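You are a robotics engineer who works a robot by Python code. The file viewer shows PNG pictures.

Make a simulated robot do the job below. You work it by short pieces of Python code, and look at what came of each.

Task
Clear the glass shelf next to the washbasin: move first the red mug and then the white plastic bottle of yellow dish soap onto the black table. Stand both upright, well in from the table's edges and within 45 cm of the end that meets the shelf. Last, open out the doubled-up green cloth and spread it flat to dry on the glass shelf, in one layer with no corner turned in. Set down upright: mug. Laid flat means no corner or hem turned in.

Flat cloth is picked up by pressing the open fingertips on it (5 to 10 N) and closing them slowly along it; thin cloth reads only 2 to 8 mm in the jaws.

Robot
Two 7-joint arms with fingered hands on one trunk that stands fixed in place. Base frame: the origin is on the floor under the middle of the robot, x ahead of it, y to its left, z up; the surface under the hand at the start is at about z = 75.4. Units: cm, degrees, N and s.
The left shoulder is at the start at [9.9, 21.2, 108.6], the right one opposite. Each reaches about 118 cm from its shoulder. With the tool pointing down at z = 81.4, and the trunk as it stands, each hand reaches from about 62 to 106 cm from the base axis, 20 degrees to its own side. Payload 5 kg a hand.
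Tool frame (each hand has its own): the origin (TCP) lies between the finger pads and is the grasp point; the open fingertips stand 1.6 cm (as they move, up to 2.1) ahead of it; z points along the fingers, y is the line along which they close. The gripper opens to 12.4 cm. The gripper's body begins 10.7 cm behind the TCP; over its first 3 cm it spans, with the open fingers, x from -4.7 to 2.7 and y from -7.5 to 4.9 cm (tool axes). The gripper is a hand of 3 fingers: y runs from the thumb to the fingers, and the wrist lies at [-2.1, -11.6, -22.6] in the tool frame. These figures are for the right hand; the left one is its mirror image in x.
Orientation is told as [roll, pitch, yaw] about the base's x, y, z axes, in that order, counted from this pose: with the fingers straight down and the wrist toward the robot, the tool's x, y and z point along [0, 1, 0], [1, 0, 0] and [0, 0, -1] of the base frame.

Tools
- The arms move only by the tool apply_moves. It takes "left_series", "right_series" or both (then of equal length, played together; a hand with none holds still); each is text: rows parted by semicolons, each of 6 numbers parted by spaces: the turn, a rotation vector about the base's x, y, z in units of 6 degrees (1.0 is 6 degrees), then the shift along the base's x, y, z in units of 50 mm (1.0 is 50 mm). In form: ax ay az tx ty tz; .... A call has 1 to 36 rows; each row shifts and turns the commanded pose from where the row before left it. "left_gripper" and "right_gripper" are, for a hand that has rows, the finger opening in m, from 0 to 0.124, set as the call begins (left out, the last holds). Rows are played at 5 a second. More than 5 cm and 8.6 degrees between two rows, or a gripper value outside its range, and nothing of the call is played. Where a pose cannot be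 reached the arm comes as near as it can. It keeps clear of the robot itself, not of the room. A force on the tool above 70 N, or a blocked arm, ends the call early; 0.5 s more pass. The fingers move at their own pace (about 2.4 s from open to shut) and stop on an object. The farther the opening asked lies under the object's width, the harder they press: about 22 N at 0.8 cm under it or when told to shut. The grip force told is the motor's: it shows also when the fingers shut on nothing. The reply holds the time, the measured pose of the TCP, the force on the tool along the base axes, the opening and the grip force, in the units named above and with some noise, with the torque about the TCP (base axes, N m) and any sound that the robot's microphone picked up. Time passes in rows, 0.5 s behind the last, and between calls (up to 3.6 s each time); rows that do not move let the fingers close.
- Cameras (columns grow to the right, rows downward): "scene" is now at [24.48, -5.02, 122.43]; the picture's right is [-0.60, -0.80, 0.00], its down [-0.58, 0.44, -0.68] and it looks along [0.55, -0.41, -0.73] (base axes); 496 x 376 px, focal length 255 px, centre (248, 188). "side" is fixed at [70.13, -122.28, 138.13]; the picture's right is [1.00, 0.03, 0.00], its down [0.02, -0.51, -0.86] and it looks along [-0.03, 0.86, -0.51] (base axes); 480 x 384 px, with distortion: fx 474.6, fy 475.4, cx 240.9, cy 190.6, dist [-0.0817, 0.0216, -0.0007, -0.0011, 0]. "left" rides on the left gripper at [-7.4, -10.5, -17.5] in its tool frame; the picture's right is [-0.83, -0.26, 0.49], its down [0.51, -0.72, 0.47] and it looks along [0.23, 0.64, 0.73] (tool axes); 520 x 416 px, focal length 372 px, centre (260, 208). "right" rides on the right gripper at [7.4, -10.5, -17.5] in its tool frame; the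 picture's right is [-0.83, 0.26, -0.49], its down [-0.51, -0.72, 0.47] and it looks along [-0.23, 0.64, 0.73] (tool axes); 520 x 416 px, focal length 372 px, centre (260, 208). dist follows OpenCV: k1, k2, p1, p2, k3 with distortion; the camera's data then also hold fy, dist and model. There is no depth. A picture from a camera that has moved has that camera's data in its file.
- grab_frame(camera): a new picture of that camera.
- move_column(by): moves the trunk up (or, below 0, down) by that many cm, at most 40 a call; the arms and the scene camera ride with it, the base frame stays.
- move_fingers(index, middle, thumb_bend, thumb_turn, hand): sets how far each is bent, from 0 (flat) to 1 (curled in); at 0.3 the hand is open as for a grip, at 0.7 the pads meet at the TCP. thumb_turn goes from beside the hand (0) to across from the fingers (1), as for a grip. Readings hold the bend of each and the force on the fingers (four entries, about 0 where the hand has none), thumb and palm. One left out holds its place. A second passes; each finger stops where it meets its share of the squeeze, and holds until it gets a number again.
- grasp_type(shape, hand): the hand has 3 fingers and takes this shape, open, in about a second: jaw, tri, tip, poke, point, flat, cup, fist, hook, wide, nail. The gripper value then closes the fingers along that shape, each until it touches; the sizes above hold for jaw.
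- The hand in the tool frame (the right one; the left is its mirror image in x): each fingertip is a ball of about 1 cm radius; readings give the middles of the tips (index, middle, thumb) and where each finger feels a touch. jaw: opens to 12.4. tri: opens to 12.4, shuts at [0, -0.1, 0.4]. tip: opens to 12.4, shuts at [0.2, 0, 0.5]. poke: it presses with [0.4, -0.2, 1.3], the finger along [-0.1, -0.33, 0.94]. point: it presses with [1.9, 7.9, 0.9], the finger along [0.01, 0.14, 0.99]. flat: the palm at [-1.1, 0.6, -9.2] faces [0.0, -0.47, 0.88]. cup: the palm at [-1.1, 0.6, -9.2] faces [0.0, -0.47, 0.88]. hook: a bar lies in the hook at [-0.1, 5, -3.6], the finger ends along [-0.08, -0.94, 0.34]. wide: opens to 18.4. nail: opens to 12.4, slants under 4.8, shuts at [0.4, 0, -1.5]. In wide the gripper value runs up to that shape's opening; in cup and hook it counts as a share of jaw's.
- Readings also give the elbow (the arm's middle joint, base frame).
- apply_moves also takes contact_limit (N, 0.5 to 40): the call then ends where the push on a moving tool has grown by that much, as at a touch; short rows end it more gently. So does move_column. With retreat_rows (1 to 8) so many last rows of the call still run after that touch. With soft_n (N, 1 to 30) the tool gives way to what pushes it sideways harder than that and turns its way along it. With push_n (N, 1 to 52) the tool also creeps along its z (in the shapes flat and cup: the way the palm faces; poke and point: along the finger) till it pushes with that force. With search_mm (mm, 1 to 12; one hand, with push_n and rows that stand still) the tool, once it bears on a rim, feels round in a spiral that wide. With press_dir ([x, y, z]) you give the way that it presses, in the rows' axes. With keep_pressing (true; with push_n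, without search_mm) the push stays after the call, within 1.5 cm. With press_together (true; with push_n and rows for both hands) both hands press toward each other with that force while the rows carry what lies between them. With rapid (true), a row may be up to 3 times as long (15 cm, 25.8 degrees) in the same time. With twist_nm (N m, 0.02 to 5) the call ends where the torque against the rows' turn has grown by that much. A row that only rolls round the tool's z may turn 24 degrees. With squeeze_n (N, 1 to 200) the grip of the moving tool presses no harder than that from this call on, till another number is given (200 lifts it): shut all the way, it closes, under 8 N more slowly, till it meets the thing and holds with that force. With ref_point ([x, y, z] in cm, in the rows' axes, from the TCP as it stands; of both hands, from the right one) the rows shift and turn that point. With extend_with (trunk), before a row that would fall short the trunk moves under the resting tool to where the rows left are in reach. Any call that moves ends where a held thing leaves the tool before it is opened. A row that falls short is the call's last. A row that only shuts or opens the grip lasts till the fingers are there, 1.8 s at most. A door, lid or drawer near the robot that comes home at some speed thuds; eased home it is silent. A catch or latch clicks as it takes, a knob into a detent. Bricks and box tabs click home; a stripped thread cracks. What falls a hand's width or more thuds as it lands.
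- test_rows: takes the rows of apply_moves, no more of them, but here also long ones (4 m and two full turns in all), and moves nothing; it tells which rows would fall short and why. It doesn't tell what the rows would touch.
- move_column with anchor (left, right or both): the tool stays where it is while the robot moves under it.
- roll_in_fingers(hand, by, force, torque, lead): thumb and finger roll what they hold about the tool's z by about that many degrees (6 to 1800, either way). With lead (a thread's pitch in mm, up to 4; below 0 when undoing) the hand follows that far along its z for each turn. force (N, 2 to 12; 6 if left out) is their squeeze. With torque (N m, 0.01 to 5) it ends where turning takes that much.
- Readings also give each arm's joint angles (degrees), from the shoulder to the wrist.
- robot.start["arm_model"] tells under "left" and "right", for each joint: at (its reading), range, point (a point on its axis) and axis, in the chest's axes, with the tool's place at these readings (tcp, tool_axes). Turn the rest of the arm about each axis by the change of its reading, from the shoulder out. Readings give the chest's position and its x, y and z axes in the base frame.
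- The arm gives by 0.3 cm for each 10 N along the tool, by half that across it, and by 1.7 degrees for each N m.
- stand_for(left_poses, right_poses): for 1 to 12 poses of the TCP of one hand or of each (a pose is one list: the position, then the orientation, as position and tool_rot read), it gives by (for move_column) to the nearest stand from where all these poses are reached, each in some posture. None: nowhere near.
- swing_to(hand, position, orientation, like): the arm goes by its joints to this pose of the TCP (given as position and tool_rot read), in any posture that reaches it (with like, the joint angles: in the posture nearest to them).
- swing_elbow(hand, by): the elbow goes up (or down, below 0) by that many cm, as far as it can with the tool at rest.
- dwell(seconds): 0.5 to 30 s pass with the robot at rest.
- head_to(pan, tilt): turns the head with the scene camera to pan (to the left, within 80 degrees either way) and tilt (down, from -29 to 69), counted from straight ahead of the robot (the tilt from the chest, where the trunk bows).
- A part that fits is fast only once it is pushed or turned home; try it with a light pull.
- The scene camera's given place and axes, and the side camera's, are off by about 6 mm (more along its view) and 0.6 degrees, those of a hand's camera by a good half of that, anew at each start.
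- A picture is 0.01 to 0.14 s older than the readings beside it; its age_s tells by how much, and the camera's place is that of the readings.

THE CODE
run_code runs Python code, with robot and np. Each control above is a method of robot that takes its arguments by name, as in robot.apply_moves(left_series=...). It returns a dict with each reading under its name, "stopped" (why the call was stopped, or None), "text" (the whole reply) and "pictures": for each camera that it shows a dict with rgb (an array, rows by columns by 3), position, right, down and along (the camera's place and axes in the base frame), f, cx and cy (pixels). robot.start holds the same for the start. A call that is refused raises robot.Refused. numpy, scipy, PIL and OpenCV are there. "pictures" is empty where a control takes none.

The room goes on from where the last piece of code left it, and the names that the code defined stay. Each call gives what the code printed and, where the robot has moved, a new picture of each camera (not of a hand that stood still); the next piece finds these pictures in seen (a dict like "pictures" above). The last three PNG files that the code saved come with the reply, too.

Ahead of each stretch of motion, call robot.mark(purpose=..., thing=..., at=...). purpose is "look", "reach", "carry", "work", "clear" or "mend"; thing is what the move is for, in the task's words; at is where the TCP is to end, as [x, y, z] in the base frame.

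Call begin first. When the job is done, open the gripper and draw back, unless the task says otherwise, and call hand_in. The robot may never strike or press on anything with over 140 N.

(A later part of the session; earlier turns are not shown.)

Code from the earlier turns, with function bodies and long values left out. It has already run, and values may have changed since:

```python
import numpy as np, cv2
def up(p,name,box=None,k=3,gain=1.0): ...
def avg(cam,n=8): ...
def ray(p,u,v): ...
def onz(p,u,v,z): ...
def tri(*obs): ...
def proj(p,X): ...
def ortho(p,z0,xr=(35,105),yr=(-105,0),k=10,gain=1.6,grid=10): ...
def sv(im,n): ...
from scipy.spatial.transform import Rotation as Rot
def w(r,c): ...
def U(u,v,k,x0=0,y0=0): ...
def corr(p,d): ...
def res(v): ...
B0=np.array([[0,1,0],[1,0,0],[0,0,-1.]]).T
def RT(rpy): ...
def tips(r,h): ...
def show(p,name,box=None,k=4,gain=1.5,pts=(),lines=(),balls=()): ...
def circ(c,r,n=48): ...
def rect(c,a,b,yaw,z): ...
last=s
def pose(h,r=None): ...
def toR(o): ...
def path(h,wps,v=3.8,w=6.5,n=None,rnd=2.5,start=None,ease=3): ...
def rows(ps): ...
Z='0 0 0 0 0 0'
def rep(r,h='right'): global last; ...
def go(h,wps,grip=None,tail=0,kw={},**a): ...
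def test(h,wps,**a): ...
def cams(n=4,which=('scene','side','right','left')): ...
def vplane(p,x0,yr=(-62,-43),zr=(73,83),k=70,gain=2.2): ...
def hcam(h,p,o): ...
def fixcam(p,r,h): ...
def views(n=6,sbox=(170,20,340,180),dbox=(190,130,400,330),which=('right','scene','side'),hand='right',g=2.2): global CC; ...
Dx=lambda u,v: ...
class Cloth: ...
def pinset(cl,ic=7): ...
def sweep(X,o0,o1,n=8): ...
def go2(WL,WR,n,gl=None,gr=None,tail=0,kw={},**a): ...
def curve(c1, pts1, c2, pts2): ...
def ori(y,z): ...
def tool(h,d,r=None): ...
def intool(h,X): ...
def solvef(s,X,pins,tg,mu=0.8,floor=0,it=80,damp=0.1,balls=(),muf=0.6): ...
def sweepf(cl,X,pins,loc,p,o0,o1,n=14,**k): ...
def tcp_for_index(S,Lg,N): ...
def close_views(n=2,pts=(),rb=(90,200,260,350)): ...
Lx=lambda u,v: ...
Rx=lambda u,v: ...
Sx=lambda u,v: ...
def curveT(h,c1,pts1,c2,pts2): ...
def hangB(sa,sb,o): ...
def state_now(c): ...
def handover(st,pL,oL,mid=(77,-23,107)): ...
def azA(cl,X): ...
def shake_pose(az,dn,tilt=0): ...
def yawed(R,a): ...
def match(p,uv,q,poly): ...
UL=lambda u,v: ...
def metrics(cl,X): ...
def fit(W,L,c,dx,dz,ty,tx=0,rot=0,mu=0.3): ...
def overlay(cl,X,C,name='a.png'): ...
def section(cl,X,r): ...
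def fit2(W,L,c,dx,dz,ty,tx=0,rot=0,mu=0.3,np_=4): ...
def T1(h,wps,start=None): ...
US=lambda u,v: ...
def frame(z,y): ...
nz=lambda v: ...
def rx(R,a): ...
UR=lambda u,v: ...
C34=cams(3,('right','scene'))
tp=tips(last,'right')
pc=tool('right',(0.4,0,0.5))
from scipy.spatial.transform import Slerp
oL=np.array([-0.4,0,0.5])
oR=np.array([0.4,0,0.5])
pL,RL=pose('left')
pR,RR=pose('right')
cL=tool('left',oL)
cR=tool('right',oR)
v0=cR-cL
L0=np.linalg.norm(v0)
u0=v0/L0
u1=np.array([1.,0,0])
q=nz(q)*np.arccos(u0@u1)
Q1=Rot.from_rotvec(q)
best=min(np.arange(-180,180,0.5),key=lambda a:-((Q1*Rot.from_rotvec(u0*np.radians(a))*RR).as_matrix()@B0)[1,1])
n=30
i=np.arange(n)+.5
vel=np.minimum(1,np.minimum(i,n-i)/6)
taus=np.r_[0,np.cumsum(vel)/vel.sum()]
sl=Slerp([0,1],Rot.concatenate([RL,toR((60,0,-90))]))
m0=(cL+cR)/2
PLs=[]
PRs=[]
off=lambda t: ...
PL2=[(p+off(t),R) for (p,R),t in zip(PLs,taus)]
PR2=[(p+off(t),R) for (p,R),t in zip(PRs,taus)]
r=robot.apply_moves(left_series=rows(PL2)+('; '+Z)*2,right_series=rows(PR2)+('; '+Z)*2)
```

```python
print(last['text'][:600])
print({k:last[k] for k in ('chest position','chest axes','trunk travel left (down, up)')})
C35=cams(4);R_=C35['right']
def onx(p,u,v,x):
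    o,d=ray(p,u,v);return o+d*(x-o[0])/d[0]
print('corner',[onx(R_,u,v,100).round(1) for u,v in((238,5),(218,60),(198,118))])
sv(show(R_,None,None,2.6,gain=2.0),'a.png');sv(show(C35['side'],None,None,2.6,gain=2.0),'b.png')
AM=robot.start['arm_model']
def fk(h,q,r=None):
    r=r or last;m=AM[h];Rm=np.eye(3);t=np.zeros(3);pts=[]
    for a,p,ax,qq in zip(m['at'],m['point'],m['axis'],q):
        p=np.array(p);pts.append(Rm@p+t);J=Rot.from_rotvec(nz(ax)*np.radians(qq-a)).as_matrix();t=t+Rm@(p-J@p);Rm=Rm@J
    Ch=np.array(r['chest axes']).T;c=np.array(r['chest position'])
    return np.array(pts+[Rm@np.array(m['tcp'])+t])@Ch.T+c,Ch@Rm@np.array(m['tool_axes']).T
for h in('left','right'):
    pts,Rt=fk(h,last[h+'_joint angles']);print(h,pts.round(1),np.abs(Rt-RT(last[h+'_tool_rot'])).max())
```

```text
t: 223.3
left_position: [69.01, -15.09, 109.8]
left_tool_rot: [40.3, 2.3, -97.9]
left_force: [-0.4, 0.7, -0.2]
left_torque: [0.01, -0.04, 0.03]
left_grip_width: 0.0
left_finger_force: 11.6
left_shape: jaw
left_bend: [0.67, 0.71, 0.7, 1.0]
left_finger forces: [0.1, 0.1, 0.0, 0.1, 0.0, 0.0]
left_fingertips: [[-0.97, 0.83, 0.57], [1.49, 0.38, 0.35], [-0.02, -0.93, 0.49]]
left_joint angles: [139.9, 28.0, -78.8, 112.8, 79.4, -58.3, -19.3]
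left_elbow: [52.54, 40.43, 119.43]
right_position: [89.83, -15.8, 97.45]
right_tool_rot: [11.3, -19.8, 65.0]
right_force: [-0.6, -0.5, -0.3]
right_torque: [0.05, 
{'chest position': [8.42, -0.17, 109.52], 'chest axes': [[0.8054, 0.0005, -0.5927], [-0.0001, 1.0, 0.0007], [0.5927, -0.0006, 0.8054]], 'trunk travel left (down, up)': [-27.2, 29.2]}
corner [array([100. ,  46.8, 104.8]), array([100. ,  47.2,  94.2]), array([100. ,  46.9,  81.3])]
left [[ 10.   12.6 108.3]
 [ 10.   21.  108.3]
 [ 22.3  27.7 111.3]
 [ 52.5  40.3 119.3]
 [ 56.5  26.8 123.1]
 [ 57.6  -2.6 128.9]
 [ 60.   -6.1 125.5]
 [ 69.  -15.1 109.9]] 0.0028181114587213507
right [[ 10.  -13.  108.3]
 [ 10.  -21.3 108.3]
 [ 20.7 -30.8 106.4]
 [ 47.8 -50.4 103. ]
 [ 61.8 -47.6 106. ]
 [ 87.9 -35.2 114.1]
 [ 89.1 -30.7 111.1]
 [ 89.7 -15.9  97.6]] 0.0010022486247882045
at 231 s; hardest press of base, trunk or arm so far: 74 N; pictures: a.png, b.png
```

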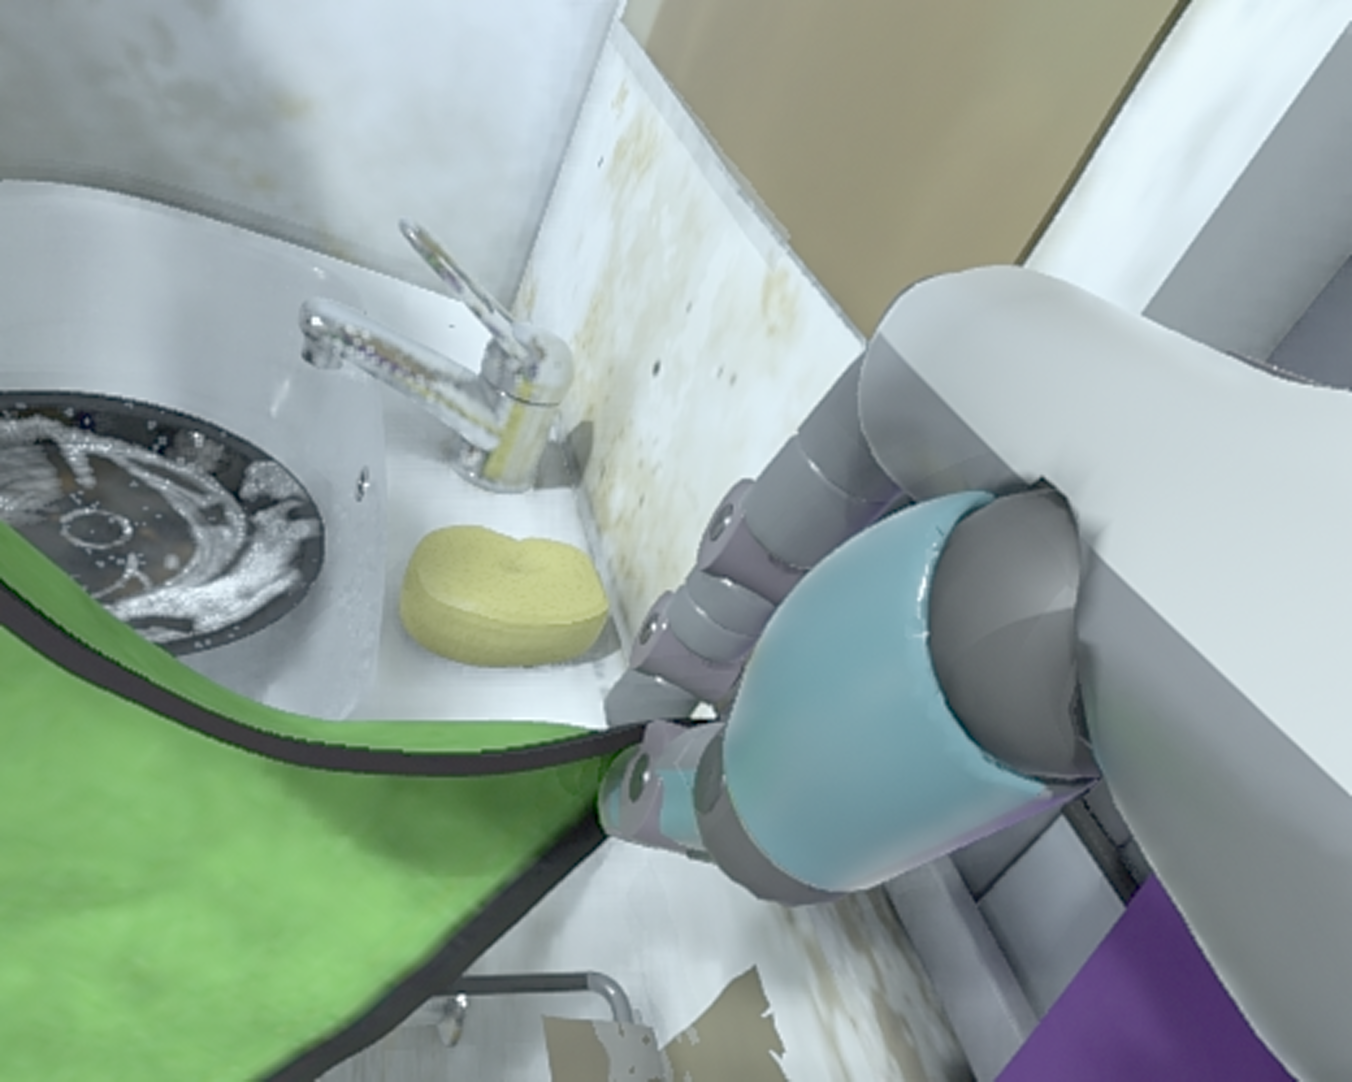

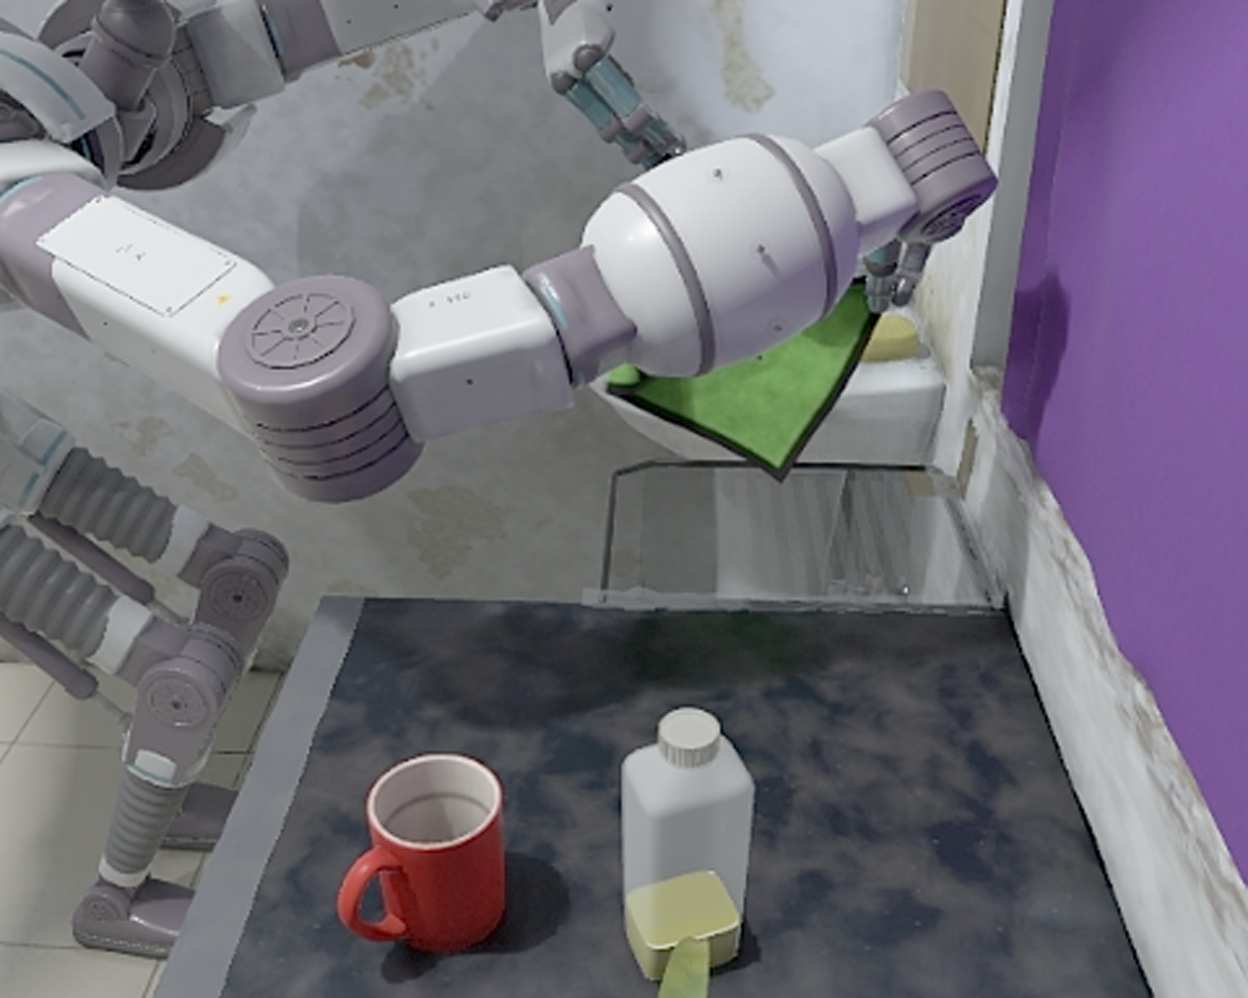

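```python
def jac(h,q):
    pts,Rt=fk(h,q);J=np.zeros((6,7));E=np.zeros((3,7))
    for j in range(7):
        q2=np.array(q,float);q2[j]+=0.01;p2,R2=fk(h,q2);J[:3,j]=(p2[-1]-pts[-1])/0.01;J[3:,j]=Rot.from_matrix(R2@Rt.T).as_rotvec()*57.3/0.01;E[:,j]=(p2[3]-pts[3])/0.01
    return pts,Rt,J,E
def ik(h,q,p,R,it=6):
    q=np.array(q,float)
    for k in range(it):
        pts,Rt,J,E=jac(h,q);e=np.r_[p-pts[-1],Rot.from_matrix(R.as_matrix()@B0@Rt.T).as_rotvec()*57.3]
        q+=np.linalg.pinv(J)@e
        if np.abs(e).max()<0.02: break
    return q
def follow(h,q,ps):
    out=[]
    for p,R in ps: q=ik(h,q,p,R,3);out.append(q)
    return out
q0=[136.3,9.6,-72.5,64.4,115.1,-81.7,-53.9]
qs=follow('left',q0,PL2[:21]);print('pred',qs[-1].round(1),fk('left',qs[-1])[0][3].round(1));print('real',last['left_joint angles'],last['left_elbow'])
qs=follow('right',[104.5,63.5,-73.7,94.7,120.5,-33.3,20.6],PR2[:21]);print('pred',qs[-1].round(1),fk('right',qs[-1])[0][3].round(1));print('real',last['right_joint angles'],last['right_elbow'])
def swivel(h,q,dz,p,R):
    q=np.array(q,float);z1=fk(h,q)[0][3,2]+dz
    for k in range(80):
        pts,Rt,J,E=jac(h,q);nv=np.linalg.svd(J)[2][-1];g=E[2]@nv;d=z1-pts[3,2]
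        if abs(d)<0.1: break
        q=ik(h,q+nv*np.clip(d/g,-4,4),p,R,3)
    return q
pL,RL=pose('left');qL=ik('left',last['left_joint angles'],pL,RL)
for dz in (-30,-25,-20,-10,10,15,20,25):
    q=swivel('left',qL,dz,pL,RL);print(dz,q.round(0),fk('left',q)[0][3].round(1))
```

```text
pred [139.   31.7 -80.1 118.8  71.  -57.  -14.5] [ 51.4  43.2 118.3]
real [139.9, 28.0, -78.8, 112.8, 79.4, -58.3, -19.3] [52.54, 40.43, 119.43]
pred [118.6  38.9 -64.5  70.  115.9 -69.3 -45.8] [ 49.1 -48.9 104.6]
real [116.0, 41.2, -63.5, 70.5, 120.2, -67.7, -40.4] [47.95, -50.3, 103.06]
-30 [  99.   -3.  -29.  113.   48. -107.  -43.] [53.9 17.  89.3]
-25 [106.   8. -38. 113.  58. -97. -34.] [55.7 25.1 94.3]
-20 [112.  14. -46. 113.  64. -88. -30.] [56.2 30.4 99.3]
-10 [125.  23. -62. 113.  72. -73. -23.] [ 55.2  37.1 109.3]
10 [155.  29. -97. 113.  87. -44. -17.] [ 48.4  40.7 129.3]
15 [ 163.   27. -106.  113.   91.  -36.  -17.] [ 45.8  39.8 134.2]
20 [ 172.   24. -115.  113.   97.  -27.  -18.] [ 42.7  37.8 139.3]
25 [ 180.   20. -125.  113.  108.  -18.  -24.] [ 38.9  34.4 144.3]
at 231 s; hardest press of base, trunk or arm so far: 74 N; pictures: none, as the robot has not moved
```

```python
from matplotlib.path import Path as MPath
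```

```text
Traceback (most recent call last):
  File "code86", line 1, in <module>
    from matplotlib.path import Path as MPath
ModuleNotFoundError: No module named 'matplotlib'
at 231 s; hardest press of base, trunk or arm so far: 74 N; pictures: none, as the robot has not moved
```

```python
BO=np.array([(100,-5.5),(72,-5.5),(66,-3.5),(62,0),(58.5,8),(56.5,19.5),(58.5,31),(62,39),(66,42.5),(72,44.5),(100,44.5)],np.float32)
def dbasin(p):
    d=max(0,-cv2.pointPolygonTest(BO,(float(p[0]),float(p[1])),True));return np.hypot(d,max(0,p[2]-82))
def dcyl(p,c,r,top): return np.hypot(max(0,np.hypot(p[0]-c[0],p[1]-c[1])-r),max(0,p[2]-top))
def spheres(h,q):
    pts,Rt=fk(h,q);S=[(pts[1]+(pts[3]-pts[1])*t,6.5) for t in(.4,.6,.8)]+[(pts[3],7.5)]
    S+=[(pts[3]+(pts[5]-pts[3])*t,r) for t,r in((.2,5.5),(.4,6),(.55,8),(.7,8),(.85,5),(1,6.5))]+[(pts[6],4.5)]
    sx=1 if h=='right' else -1
    S+=[(pts[7]+Rt@np.array([sx*a,b,c]),r) for a,b,c,r in((7.4,-10.5,-17.5,2.2),(-1,-1,-12,4.5))]
    return S
def clear(h,q):
    S=spheres(h,q)
    return np.array([min(47-p[1]-r for p,r in S),min(dbasin(p)-r for p,r in S),min(100-p[0]-r for p,r in S),min(dcyl(p,(71.6,-70.5),4.5,93)-r for p,r in S),min(dcyl(p,(56.5,-68),5.5,85)-r for p,r in S),min(dcyl(p,(72,-82),5,88)-r for p,r in S),min((p[2]-75.5-r) if (p[0]>40-r and p[1]<-34+r) or (p[0]>64-r and p[1]<-8+r) else 99 for p,r in S)])
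print('now',clear('left',qL).round(1))
def Lori(z,tw):
    z=nz(z);R=ori((0,-1,0),z);return Rot.from_rotvec(z*np.radians(tw))*R
for nm,R in (('a',Lori((0.72,0.1,-0.69),55)),('b',Lori((0.72,0.1,-0.69),-55))): print(nm,np.round((R.as_matrix()@B0).T,2).tolist())
Lend=Lori((0.72,0.12,-0.69),55)
for nm,Ltd in (('flat',Lori((0.75,0,-0.66),0)),('tilt',Lori((0.72,0.22,-0.66),10)),('tilt2',Lori((0.68,0.33,-0.66),15))):
  P1=path('left',[((68.8,-11.8,99.5),Ltd)],n=8);P2=path('left',[((68.8,-31,77.5),Lend)],n=12,start=P1[-1])
  for dz in (-10,-15,-20,-25):
    q=swivel('left',qL,dz,pL,RL);qs=follow('left',q,P1+P2[1:]);cs=np.array([clear('left',x) for x in qs])
    print(nm,dz,cs.min(0).round(1),[fk('left',qs[k])[0][3].round(0).tolist() for k in(0,8,14,20)],np.abs(np.array(qs)[:,4:]).max(0).round(0),np.array(qs)[:,1].min().round(0),np.array(qs)[:,3].max().round(0))
```

```text
now [-0.9 30.9 33.3 55.  55.7 67.  39.6]
a [[0.46, -0.82, 0.36], [-0.53, -0.57, -0.63], [0.72, 0.1, -0.69]]
b [[0.34, 0.82, 0.47], [0.61, -0.57, 0.55], [0.72, 0.1, -0.69]]
flat -10 [-2.2 13.1 33.1 30.2 25.7 41.   6.7] [[55.0, 37.0, 109.0], [53.0, 42.0, 102.0], [57.0, 30.0, 103.0], [57.0, 15.0, 103.0]] [72. 75. 55.] -2.0 125.0
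flat -15 [ 0.1  8.  33.3 30.2 25.7 41.   6.7] [[56.0, 34.0, 104.0], [53.0, 39.0, 96.0], [56.0, 29.0, 97.0], [57.0, 15.0, 98.0]] [68. 81. 58.] -3.0 125.0
flat -20 [ 3.5  3.  33.3 30.2 25.7 41.   6.7] [[56.0, 30.0, 99.0], [52.0, 36.0, 91.0], [55.0, 27.0, 92.0], [55.0, 15.0, 94.0]] [64. 88. 61.] -3.0 125.0
flat -25 [ 8.4 -1.  33.3 30.2 25.7 41.   6.7] [[56.0, 25.0, 94.0], [51.0, 31.0, 85.0], [53.0, 24.0, 87.0], [53.0, 13.0, 89.0]] [58. 97. 65.] -5.0 125.0
tilt -10 [ 2.2 13.  33.1 30.2 25.7 41.   6.7] [[55.0, 37.0, 109.0], [55.0, 37.0, 108.0], [57.0, 27.0, 105.0], [57.0, 15.0, 102.0]] [72. 81. 55.] -2.0 120.0
tilt -15 [ 4.4  8.8 33.3 30.2 25.7 41.   6.7] [[56.0, 34.0, 104.0], [56.0, 35.0, 103.0], [57.0, 26.0, 100.0], [57.0, 15.0, 98.0]] [68. 88. 58.] -3.0 120.0
tilt -20 [ 7.1  4.8 33.3 30.2 25.7 41.   6.7] [[56.0, 30.0, 99.0], [55.0, 32.0, 97.0], [56.0, 25.0, 95.0], [55.0, 15.0, 94.0]] [64. 94. 61.] -3.0 120.0
tilt -25 [11.   0.6 33.3 30.2 25.7 41.   6.7] [[56.0, 25.0, 94.0], [54.0, 29.0, 91.0], [54.0, 22.0, 90.0], [54.0, 14.0, 90.0]] [ 58. 101.  65.] -5.0 120.0
tilt2 -10 [ 2.4 12.9 33.1 30.2 25.7 41.   6.7] [[55.0, 37.0, 109.0], [56.0, 34.0, 111.0], [58.0, 26.0, 107.0], [57.0, 15.0, 102.0]] [72. 87. 55.] -2.0 116.0
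tilt2 -15 [ 5.3  8.9 33.3 30.2 25.7 41.   6.7] [[56.0, 34.0, 104.0], [57.0, 32.0, 105.0], [57.0, 25.0, 102.0], [57.0, 15.0, 98.0]] [68. 94. 58.] -3.0 116.0
tilt2 -20 [ 8.9  5.  33.3 30.2 25.7 41.   6.7] [[56.0, 30.0, 99.0], [56.0, 30.0, 100.0], [56.0, 23.0, 97.0], [55.0, 15.0, 94.0]] [ 64. 100.  61.] -3.0 116.0
tilt2 -25 [12.9  1.3 33.3 30.2 25.7 41.   6.7] [[56.0, 25.0, 94.0], [56.0, 27.0, 94.0], [55.0, 21.0, 91.0], [54.0, 14.0, 90.0]] [ 58. 107.  65.] -5.0 116.0
at 231 s; hardest press of base, trunk or arm so far: 74 N; pictures: none, as the robot has not moved
```

```python
robot.mark(purpose='mend',thing='green cloth',at=last['left_position'])
rep(robot.swing_elbow(hand='left',by=-16),'left')
qL=np.array(last['left_joint angles']);print(clear('left',qL).round(1),clear('right',last['right_joint angles']).round(1))
pL,RL=pose('left');pR,RR=pose('right')
Ltd=Lori((0.72,0.25,-0.65),10);Rtd=ori((0,1,0.2),(0.42,0.15,-0.89));Rend=ori((0,0.87,0.5),(0.40,0.45,-0.80))
tc=lambda c,R,o:np.array(c,float)-(R.as_matrix()@B0)@o
for h,Rt_,Re_,x,o in(('left',Ltd,Lend,69,oL),('right',Rtd,Rend,93.3,oR)):
    P1=path(h,[(tc((x,-11.8,99.5),Rt_,o),Rt_)],n=10);P2=path(h,[(tc((x,-31,77.3),Re_,o),Re_)],n=12,start=P1[-1])
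    qs=follow(h,last[h+'_joint angles'],P1+P2[1:]);cs=np.array([clear(h,x) for x in qs]);print(h,cs.min(0).round(1),[fk(h,qs[k])[0][3].round(0).tolist() for k in(0,10,16,22)],qs[-1].round(0))
```

```text
t 232.4 stopped None {'position': [68.92, -14.94, 109.96], 'tool_rot': [40.6, 2.2, -98.2], 'force': [0.0, -0.3, 0.0], 'torque': [0.02, -0.02, -0.02], 'grip_width': 0.0, 'finger_force': 11.9, 'finger forces': [0.0, 0.1, 0.0, 0.0, 0.1, 0.0], 'joint angles': [116.9, 18.2, -52.1, 112.9, 67.0, -82.2, -26.9], 'elbow': [55.86, 33.44, 102.93]}
[ 6.1 13.8 33.5 55.2 55.9 67.2 39.8] [64.  26.2  5.  21.2 15.6 30.6 20.2]
left [ 5.6  8.1 33.4 29.9 25.3 40.6  7. ] [[56.0, 34.0, 103.0], [56.0, 34.0, 102.0], [57.0, 26.0, 100.0], [56.0, 15.0, 98.0]] [113.  -3. -84.  88.  61. -82. -59.]
right [57.3 22.6  4.9  5.9  6.3 17.1  6.4] [[48.0, -50.0, 103.0], [49.0, -48.0, 106.0], [44.0, -53.0, 98.0], [42.0, -53.0, 92.0]] [  95.   44.  -51.   57.  131.  -67. -101.]
at 233 s; hardest press of base, trunk or arm so far: 74 N; pictures: scene, side
```

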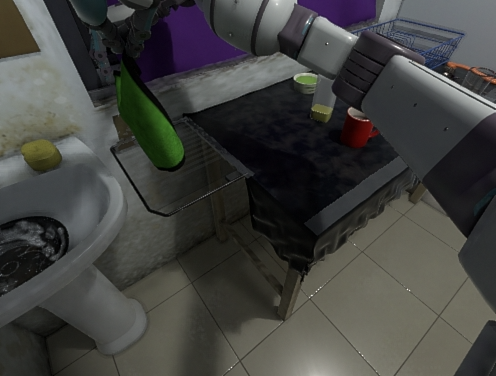

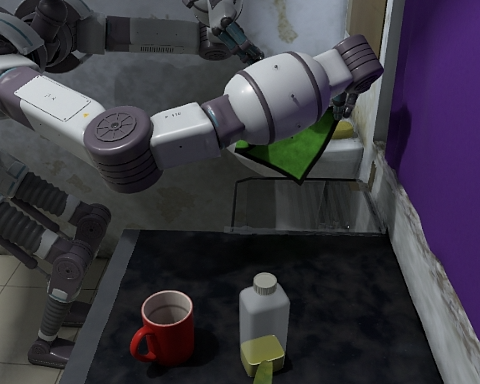

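```python
WL=[(tc((69,-11.8,99.5),Ltd,oL),Ltd)];WR=[(tc((93.3,-11.8,99.5),Rtd,oR),Rtd)]
robot.mark(purpose='work',thing='green cloth',at=WR[0][0].round(1).tolist())
go2(WL,WR,12,tail=1)
print(clear('left',last['left_joint angles']).round(1),clear('right',last['right_joint angles']).round(1),np.linalg.norm(tool('left',oL)-tool('right',oR)))
```

```text
t 235.7 stopped None {'position': [68.87, -12.12, 100.19], 'tool_rot': [47.2, 17.0, -86.0], 'force': [1.1, 0.6, -0.8], 'torque': [-0.01, 0.02, 0.0], 'grip_width': 0.0, 'finger_force': 12.2, 'finger forces': [0.0, 0.0, 0.1, 0.1, 0.0, 0.0], 'joint angles': [116.8, 18.8, -64.8, 118.9, 50.9, -91.3, -19.8], 'elbow': [55.95, 33.67, 101.48]}
t 235.7 stopped None {'position': [93.51, -11.87, 100.18], 'tool_rot': [-24.7, -9.8, 89.4], 'force': [0.1, 0.6, 0.5], 'torque': [-0.02, 0.0, -0.04], 'grip_width': 0.03, 'finger_force': 12.1, 'finger forces': [0.0, 0.1, 0.0, 0.1, 0.0, 0.0], 'joint angles': [120.3, 38.2, -65.2, 76.2, 105.5, -63.1, -62.6], 'elbow': [49.53, -48.37, 105.07]}
[ 6.  12.6 34.5 50.6 49.5 62.5 29. ] [57.3 26.   6.1 22.  18.  32.  22.3] 24.405274566444813
at 236 s; hardest press of base, trunk or arm so far: 74 N; pictures: scene, right, left, side
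```

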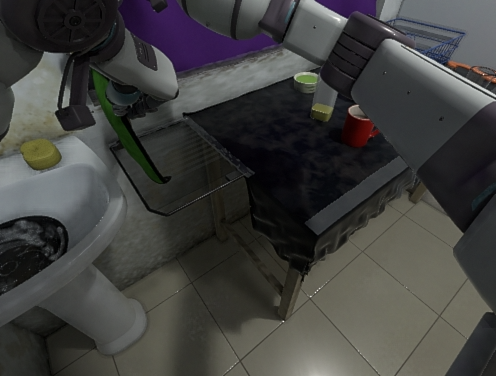

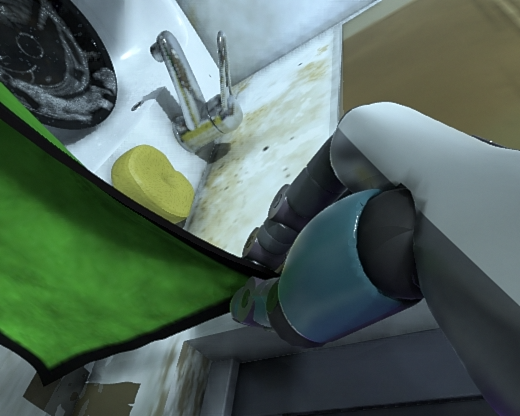

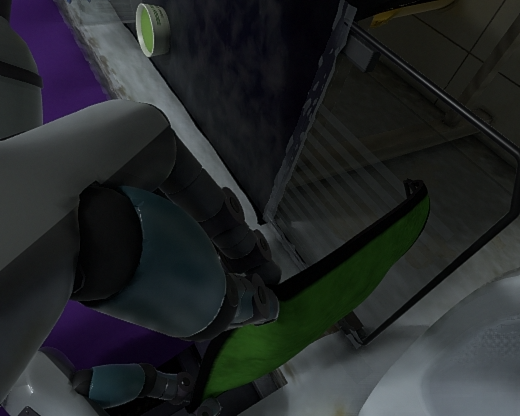

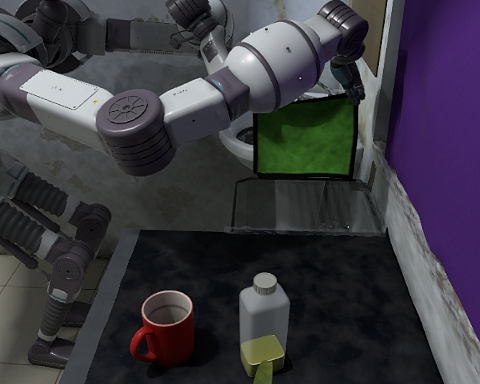

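```python
C36=cams(3)
sv(show(C36['side'],None,(235,75,385,195),11,gain=2.4),'a.png')
a=show(C36['left'],None,(370,150,460,240),10,gain=3.8);b=show(C36['scene'],None,(125,140,185,200),15,gain=2.8)
sv(np.hstack([a,b]),'b.png')
sv(np.hstack([show(C36['left'],None,(170,130,470,416),3.2,gain=3.4),show(C36['right'],None,(0,130,300,416),3.2,gain=2.6)]),'c.png')
```

```text
at 246 s; hardest press of base, trunk or arm so far: 74 N; pictures: a.png, b.png, c.png
```

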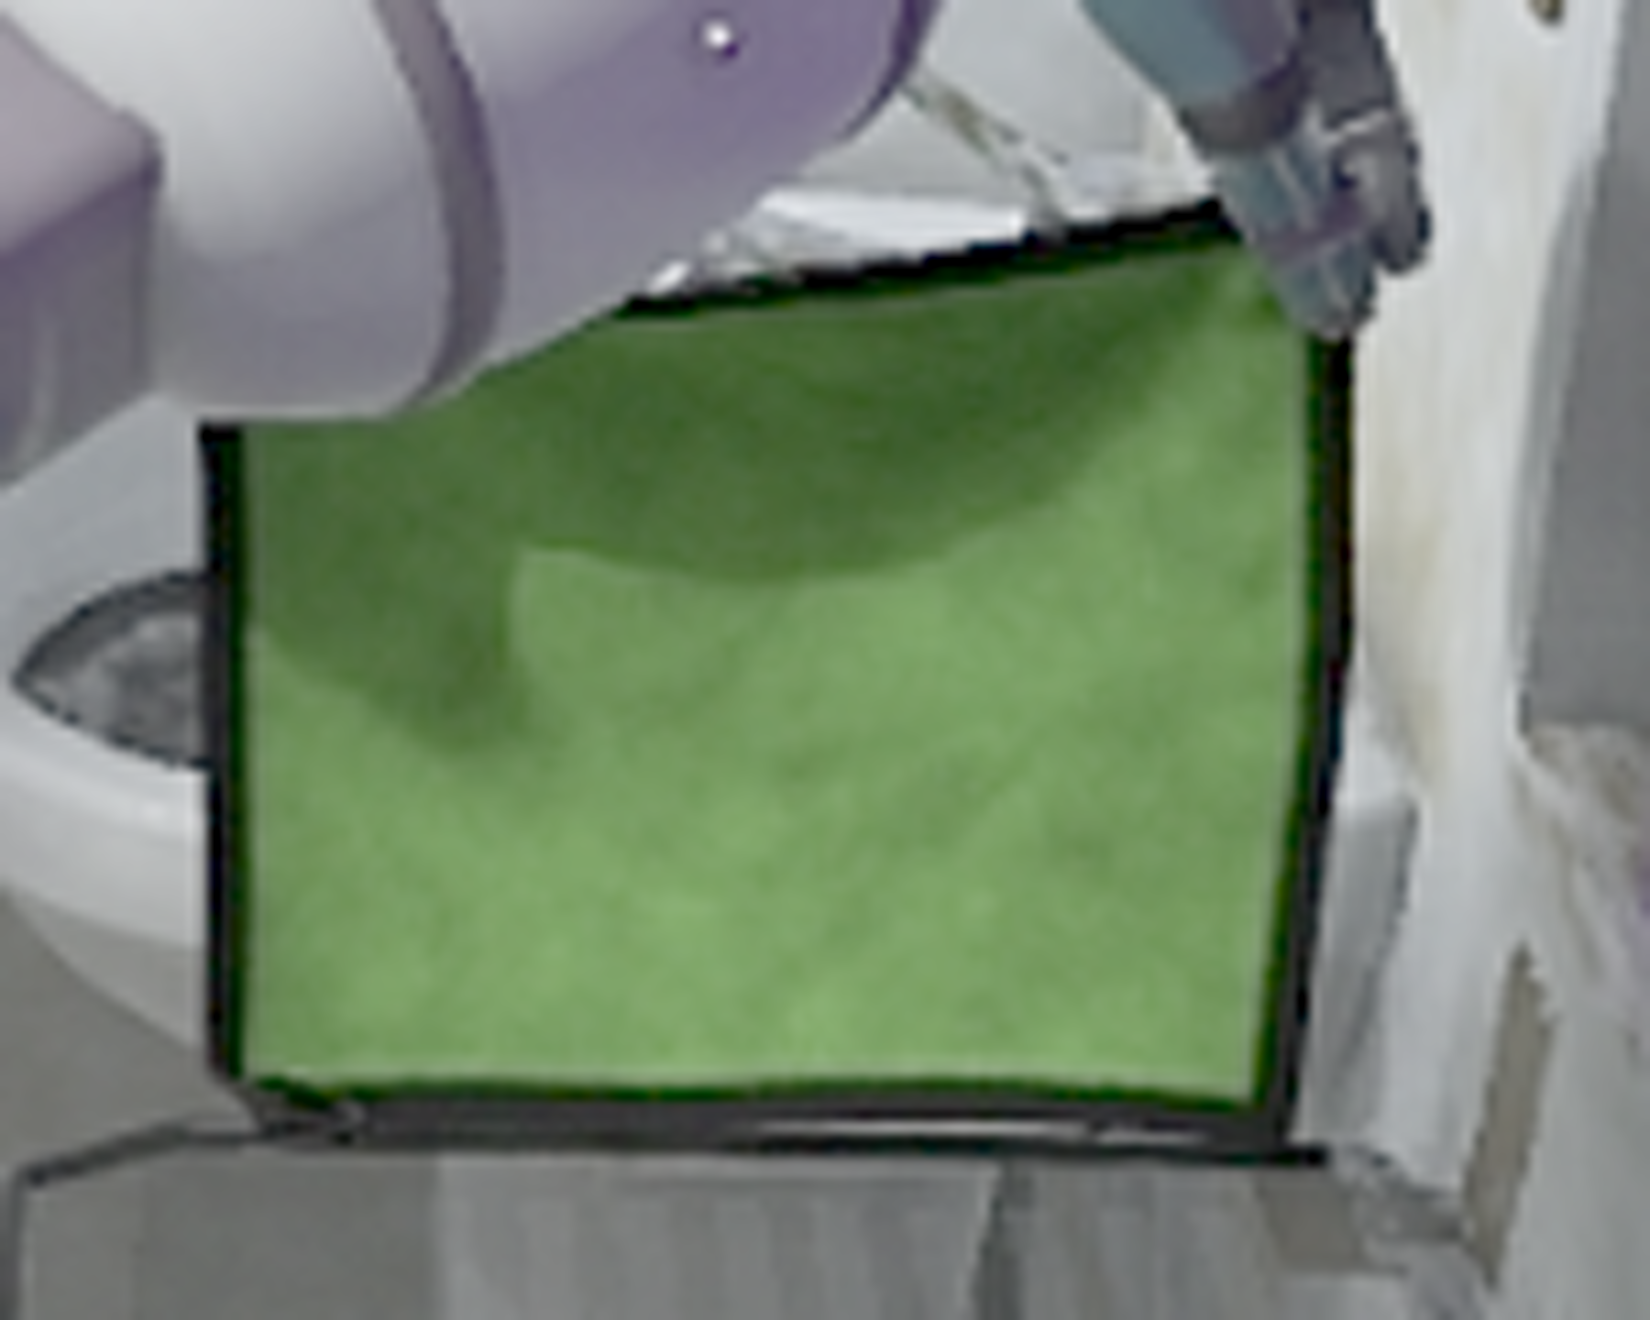

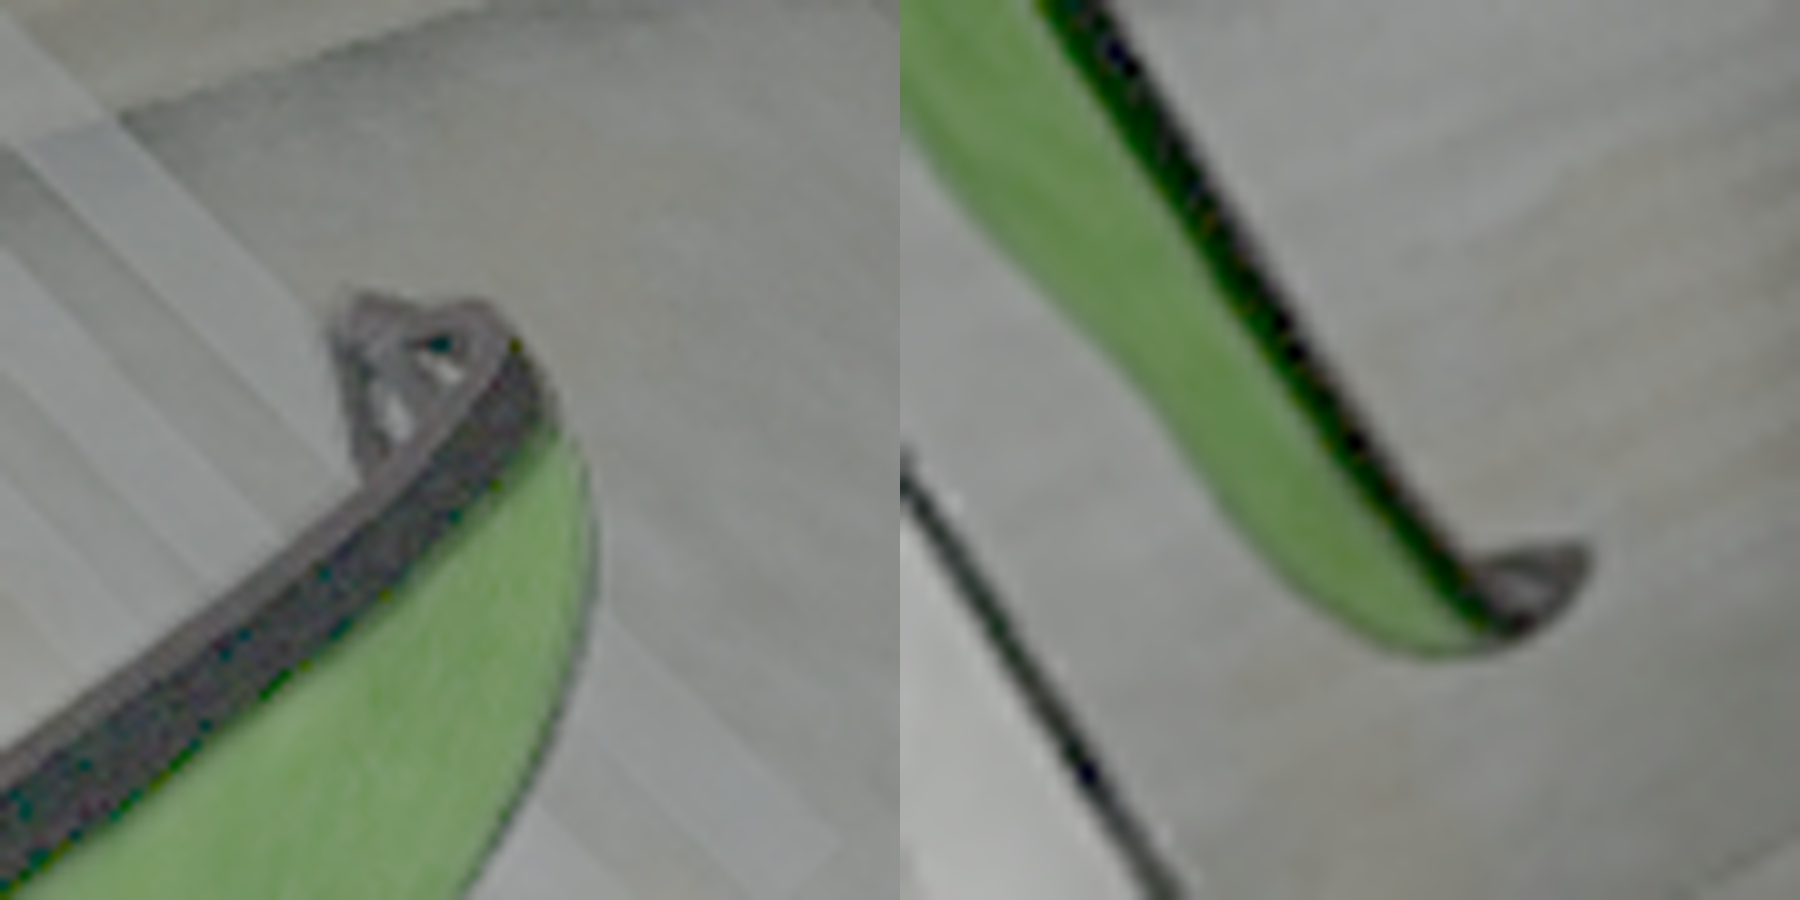

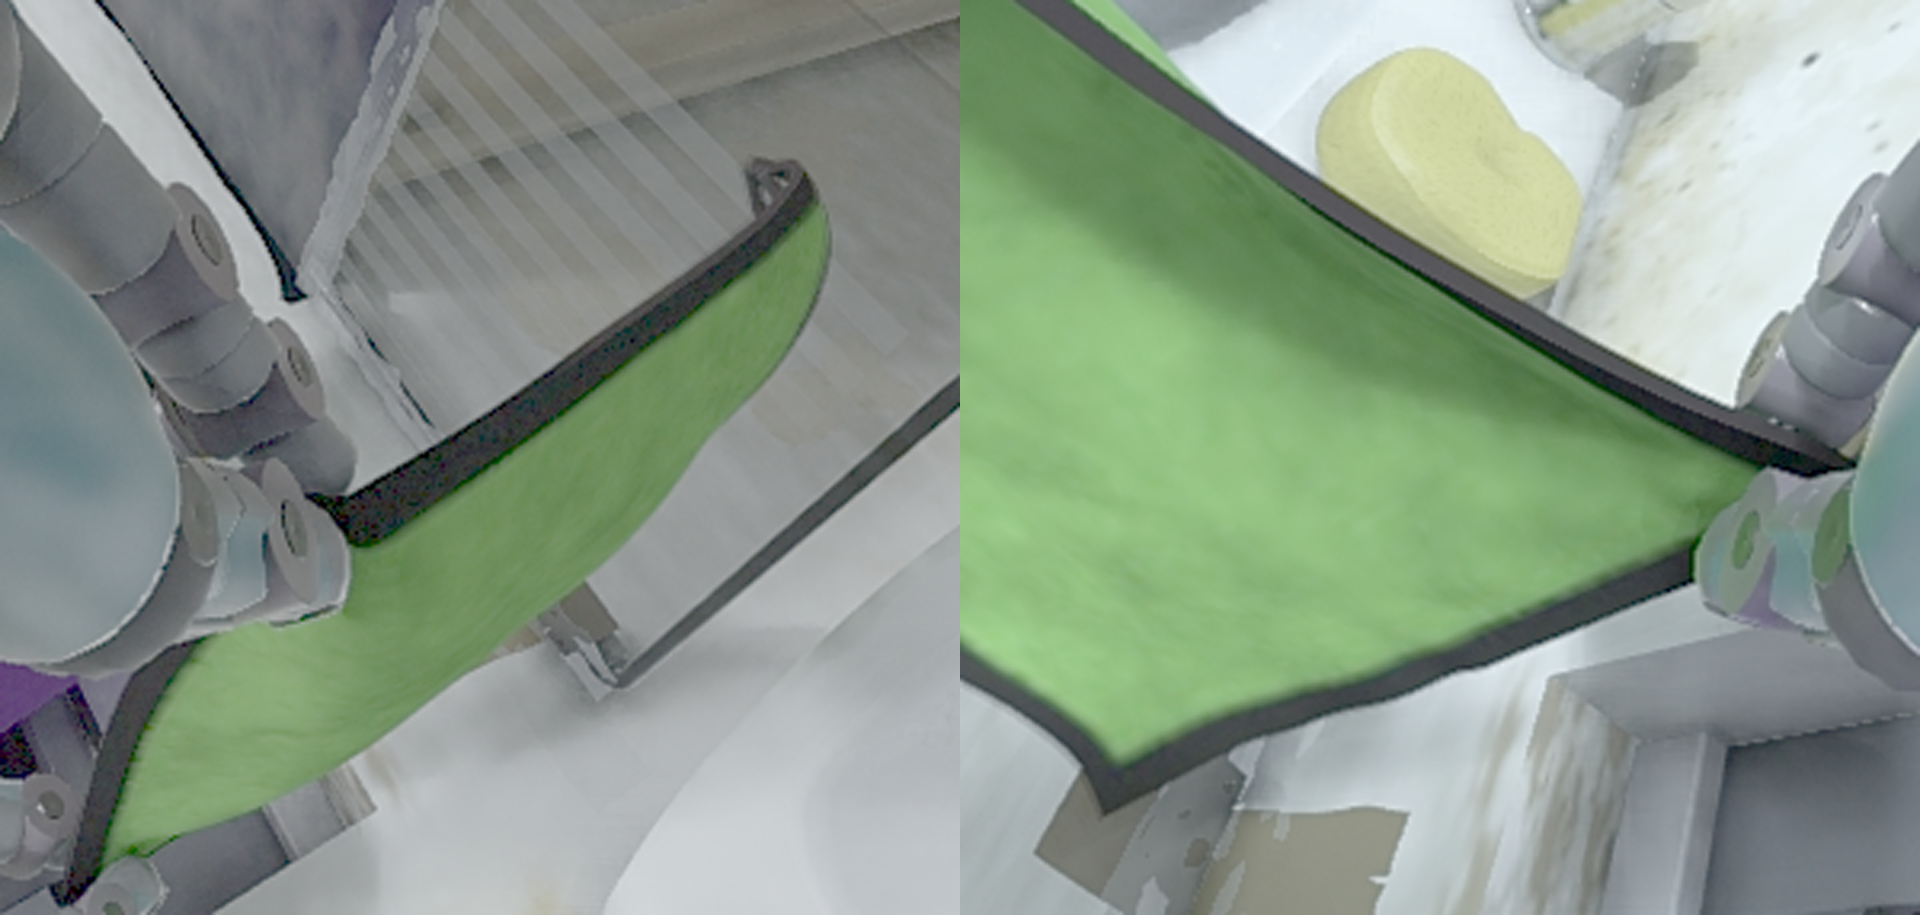

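```python
R_,S_,L_,D_=C36['right'],C36['scene'],C36['left'],C36['side']
print('C',tri((D_,*U(1283,1152,11,235,75)),(R_,*U(1105-960,812,3.2,0,130))))
print('A tip',tri((L_,*U(355,305,10,370,150)),(S_,*U(1585-900,548,15,125,140)),(D_,*U(262,1090,11,235,75))))
print('A fold',tri((L_,*U(505,320,10,370,150)),(S_,*U(1520-900,625,15,125,140)),(D_,*U(222,1078,11,235,75))))
print(tool('left',oL),tool('right',oR))
sv(ortho(D_,75.5,(60,104),(-42,-2),22,2.2),'a.png');sv(ortho(L_,75.5,(60,104),(-42,-2),22,3.4),'b.png')
```

```text
C (array([ 94.77, -14.3 ,  78.51]), [0.02, 0.02])
A tip (array([ 70.68, -16.06,  80.45]), [0.21, 0.27, 0.1])
A fold (array([ 69.84, -14.79,  80.19]), [0.36, 0.35, 0.06])
[ 68.95194252 -11.9286845   99.58445578] [ 93.35664632 -11.76261989  99.56766663]
at 246 s; hardest press of base, trunk or arm so far: 74 N; pictures: a.png, b.png
```

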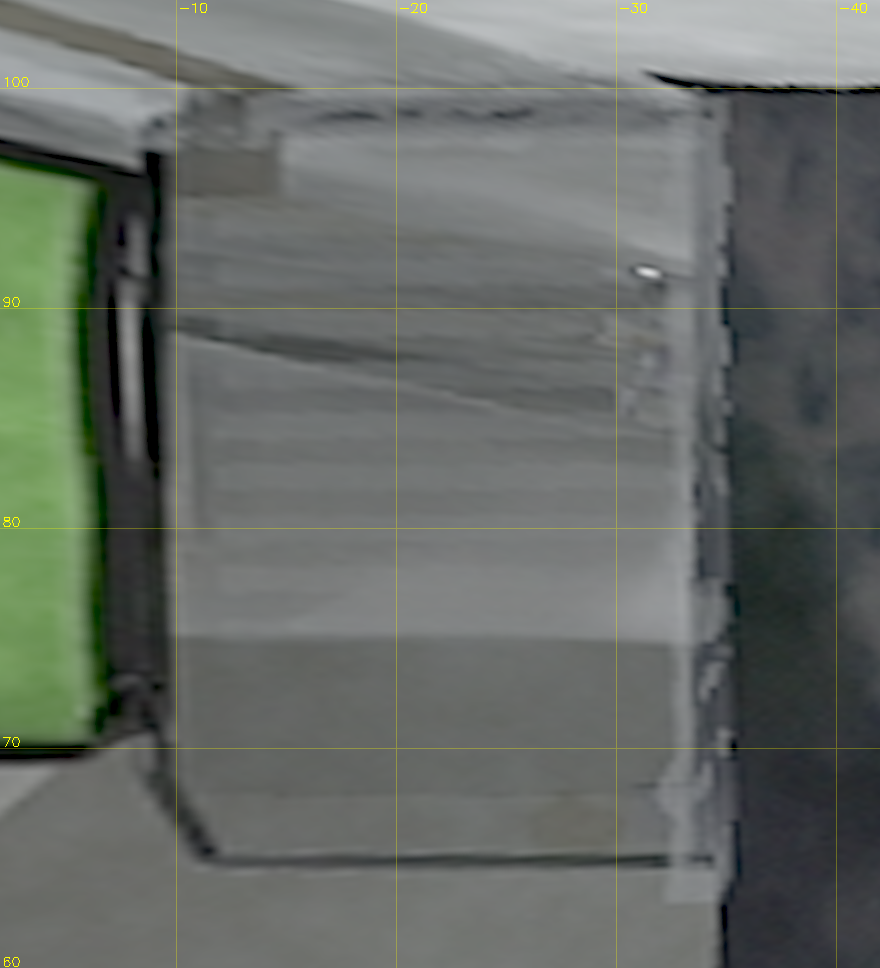

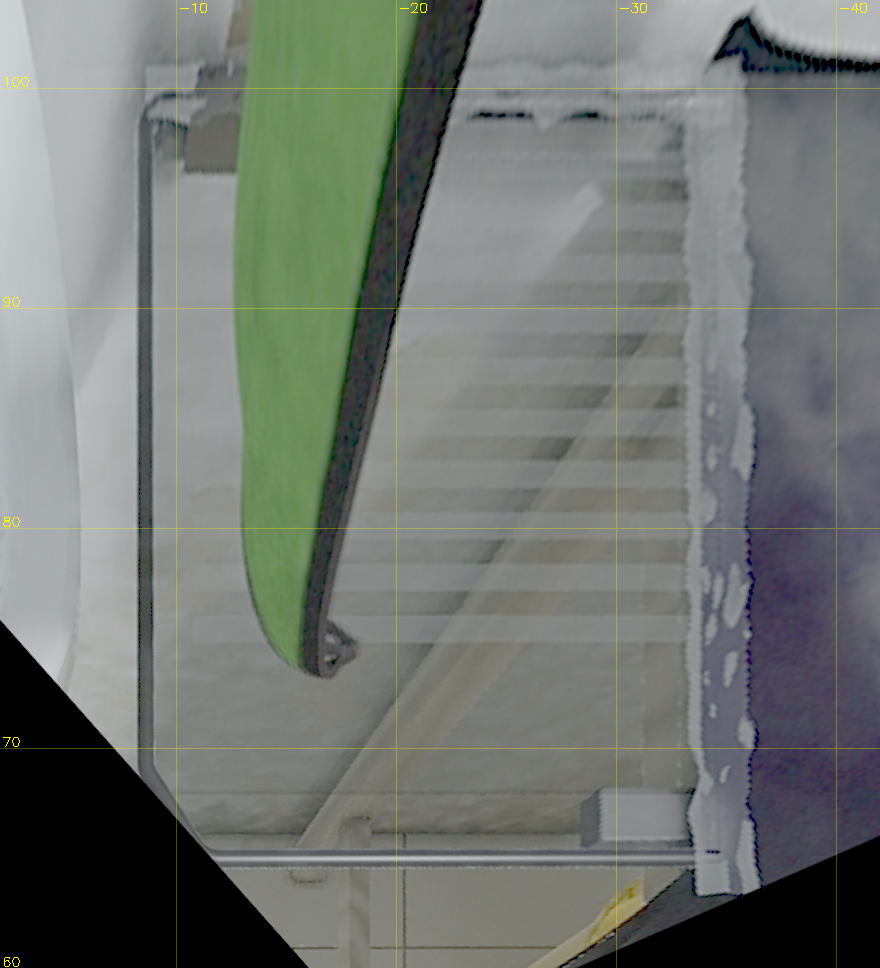

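```python
def Lo(z,th): return ori(-np.array(th,float),z)
Rturn=ori((0,1,0.0),(0.42,0.0,-0.91));Rfin=ori((0,1,0),(0.42,-0.05,-0.9))
def plan(h,Ra,Rb,x,o):
    P1=path(h,[(tc((x,-36,98.6),Ra,o),Ra)],n=14,ease=5)
    Rm=Slerp([0,1],Rot.concatenate([Ra,Rb]))
    P2=path(h,[(tc((x,-33.5,96.2),Rm(0.1),o),Rm(0.1)),(tc((x,-15.3,78.2),Rm(0.95),o),Rm(0.95)),(tc((x,-12.9,77.5),Rb,o),Rb)],n=22,start=P1[-1],rnd=1.2,ease=4)
    return P1,P2
def check(h,P):
    qs=follow(h,last[h+'_joint angles'],P);cs=np.array([clear(h,x) for x in qs]);n=len(qs)
    print(h,cs.min(0).round(1),[fk(h,qs[k])[0][3].round(0).tolist() for k in(0,n//3,2*n//3,n-1)],np.min(qs,0).round(0),np.max(qs,0).round(0))
P1,P2=plan('right',Rturn,Rfin,93.25,oR);check('right',P1+P2[1:])
for za,ta,zb,tb in [((0.72,0.25,-0.65),(-0.3,0.95,0),(0.67,0.33,-0.66),(-0.66,0.66,-0.34)),((0.75,0.15,-0.65),(-0.2,0.95,0),(0.75,0.15,-0.64),(-0.4,0.87,-0.27)),((0.72,0.25,-0.65),(-0.3,0.95,0),(0.7,0.3,-0.65),(-0.5,0.85,-0.15)),((0.72,0.25,-0.65),(-0.3,0.95,0),(0.6,0.3,-0.74),(-0.6,0.78,-0.17))]:
    P1,P2=plan('left',Lo(za,ta),Lo(zb,tb),69.1,oL);check('left',P1+P2[1:])
```

```text
right [55.8  6.3  6.1 17.8 12.9 29.3  9.5] [[50.0, -48.0, 105.0], [44.0, -55.0, 107.0], [45.0, -53.0, 103.0], [49.0, -48.0, 98.0]] [110.  38. -74.  66.  92. -78. -82.] [122.  48. -64.  78. 108. -55. -62.]
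left [ 6.1 -0.4 34.6 28.8 29.2 40.6  6.4] [[56.0, 33.0, 102.0], [57.0, 12.0, 101.0], [55.0, 21.0, 93.0], [50.0, 33.0, 84.0]] [ 95.  -8. -85.  98. -10. -94. -20.] [117.  19. -65. 121.  51. -90.  35.]
left [ 1.   0.3 34.6 29.9 30.1 41.7  6.3] [[56.0, 33.0, 102.0], [57.0, 14.0, 100.0], [55.0, 24.0, 91.0], [47.0, 38.0, 83.0]] [ 92.  -5. -79. 101.  -3. -91. -20.] [117.  25. -65. 124.  51. -73.  19.]
left [ 4.5  0.8 34.6 28.8 29.2 40.6  6.5] [[56.0, 33.0, 102.0], [57.0, 12.0, 101.0], [56.0, 21.0, 94.0], [51.0, 35.0, 87.0]] [ 98.  -8. -84.  98.   2. -92. -20.] [117.  21. -65. 122.  51. -85.  21.]
left [ 5.5  0.2 33.8 28.8 29.2 40.6  7.5] [[56.0, 33.0, 102.0], [57.0, 12.0, 101.0], [56.0, 21.0, 93.0], [50.0, 34.0, 85.0]] [ 96.  -8. -80.  98.   6. -92. -20.] [117.  20. -65. 121.  51. -88.  25.]
at 246 s; hardest press of base, trunk or arm so far: 74 N; pictures: none, as the robot has not moved
```

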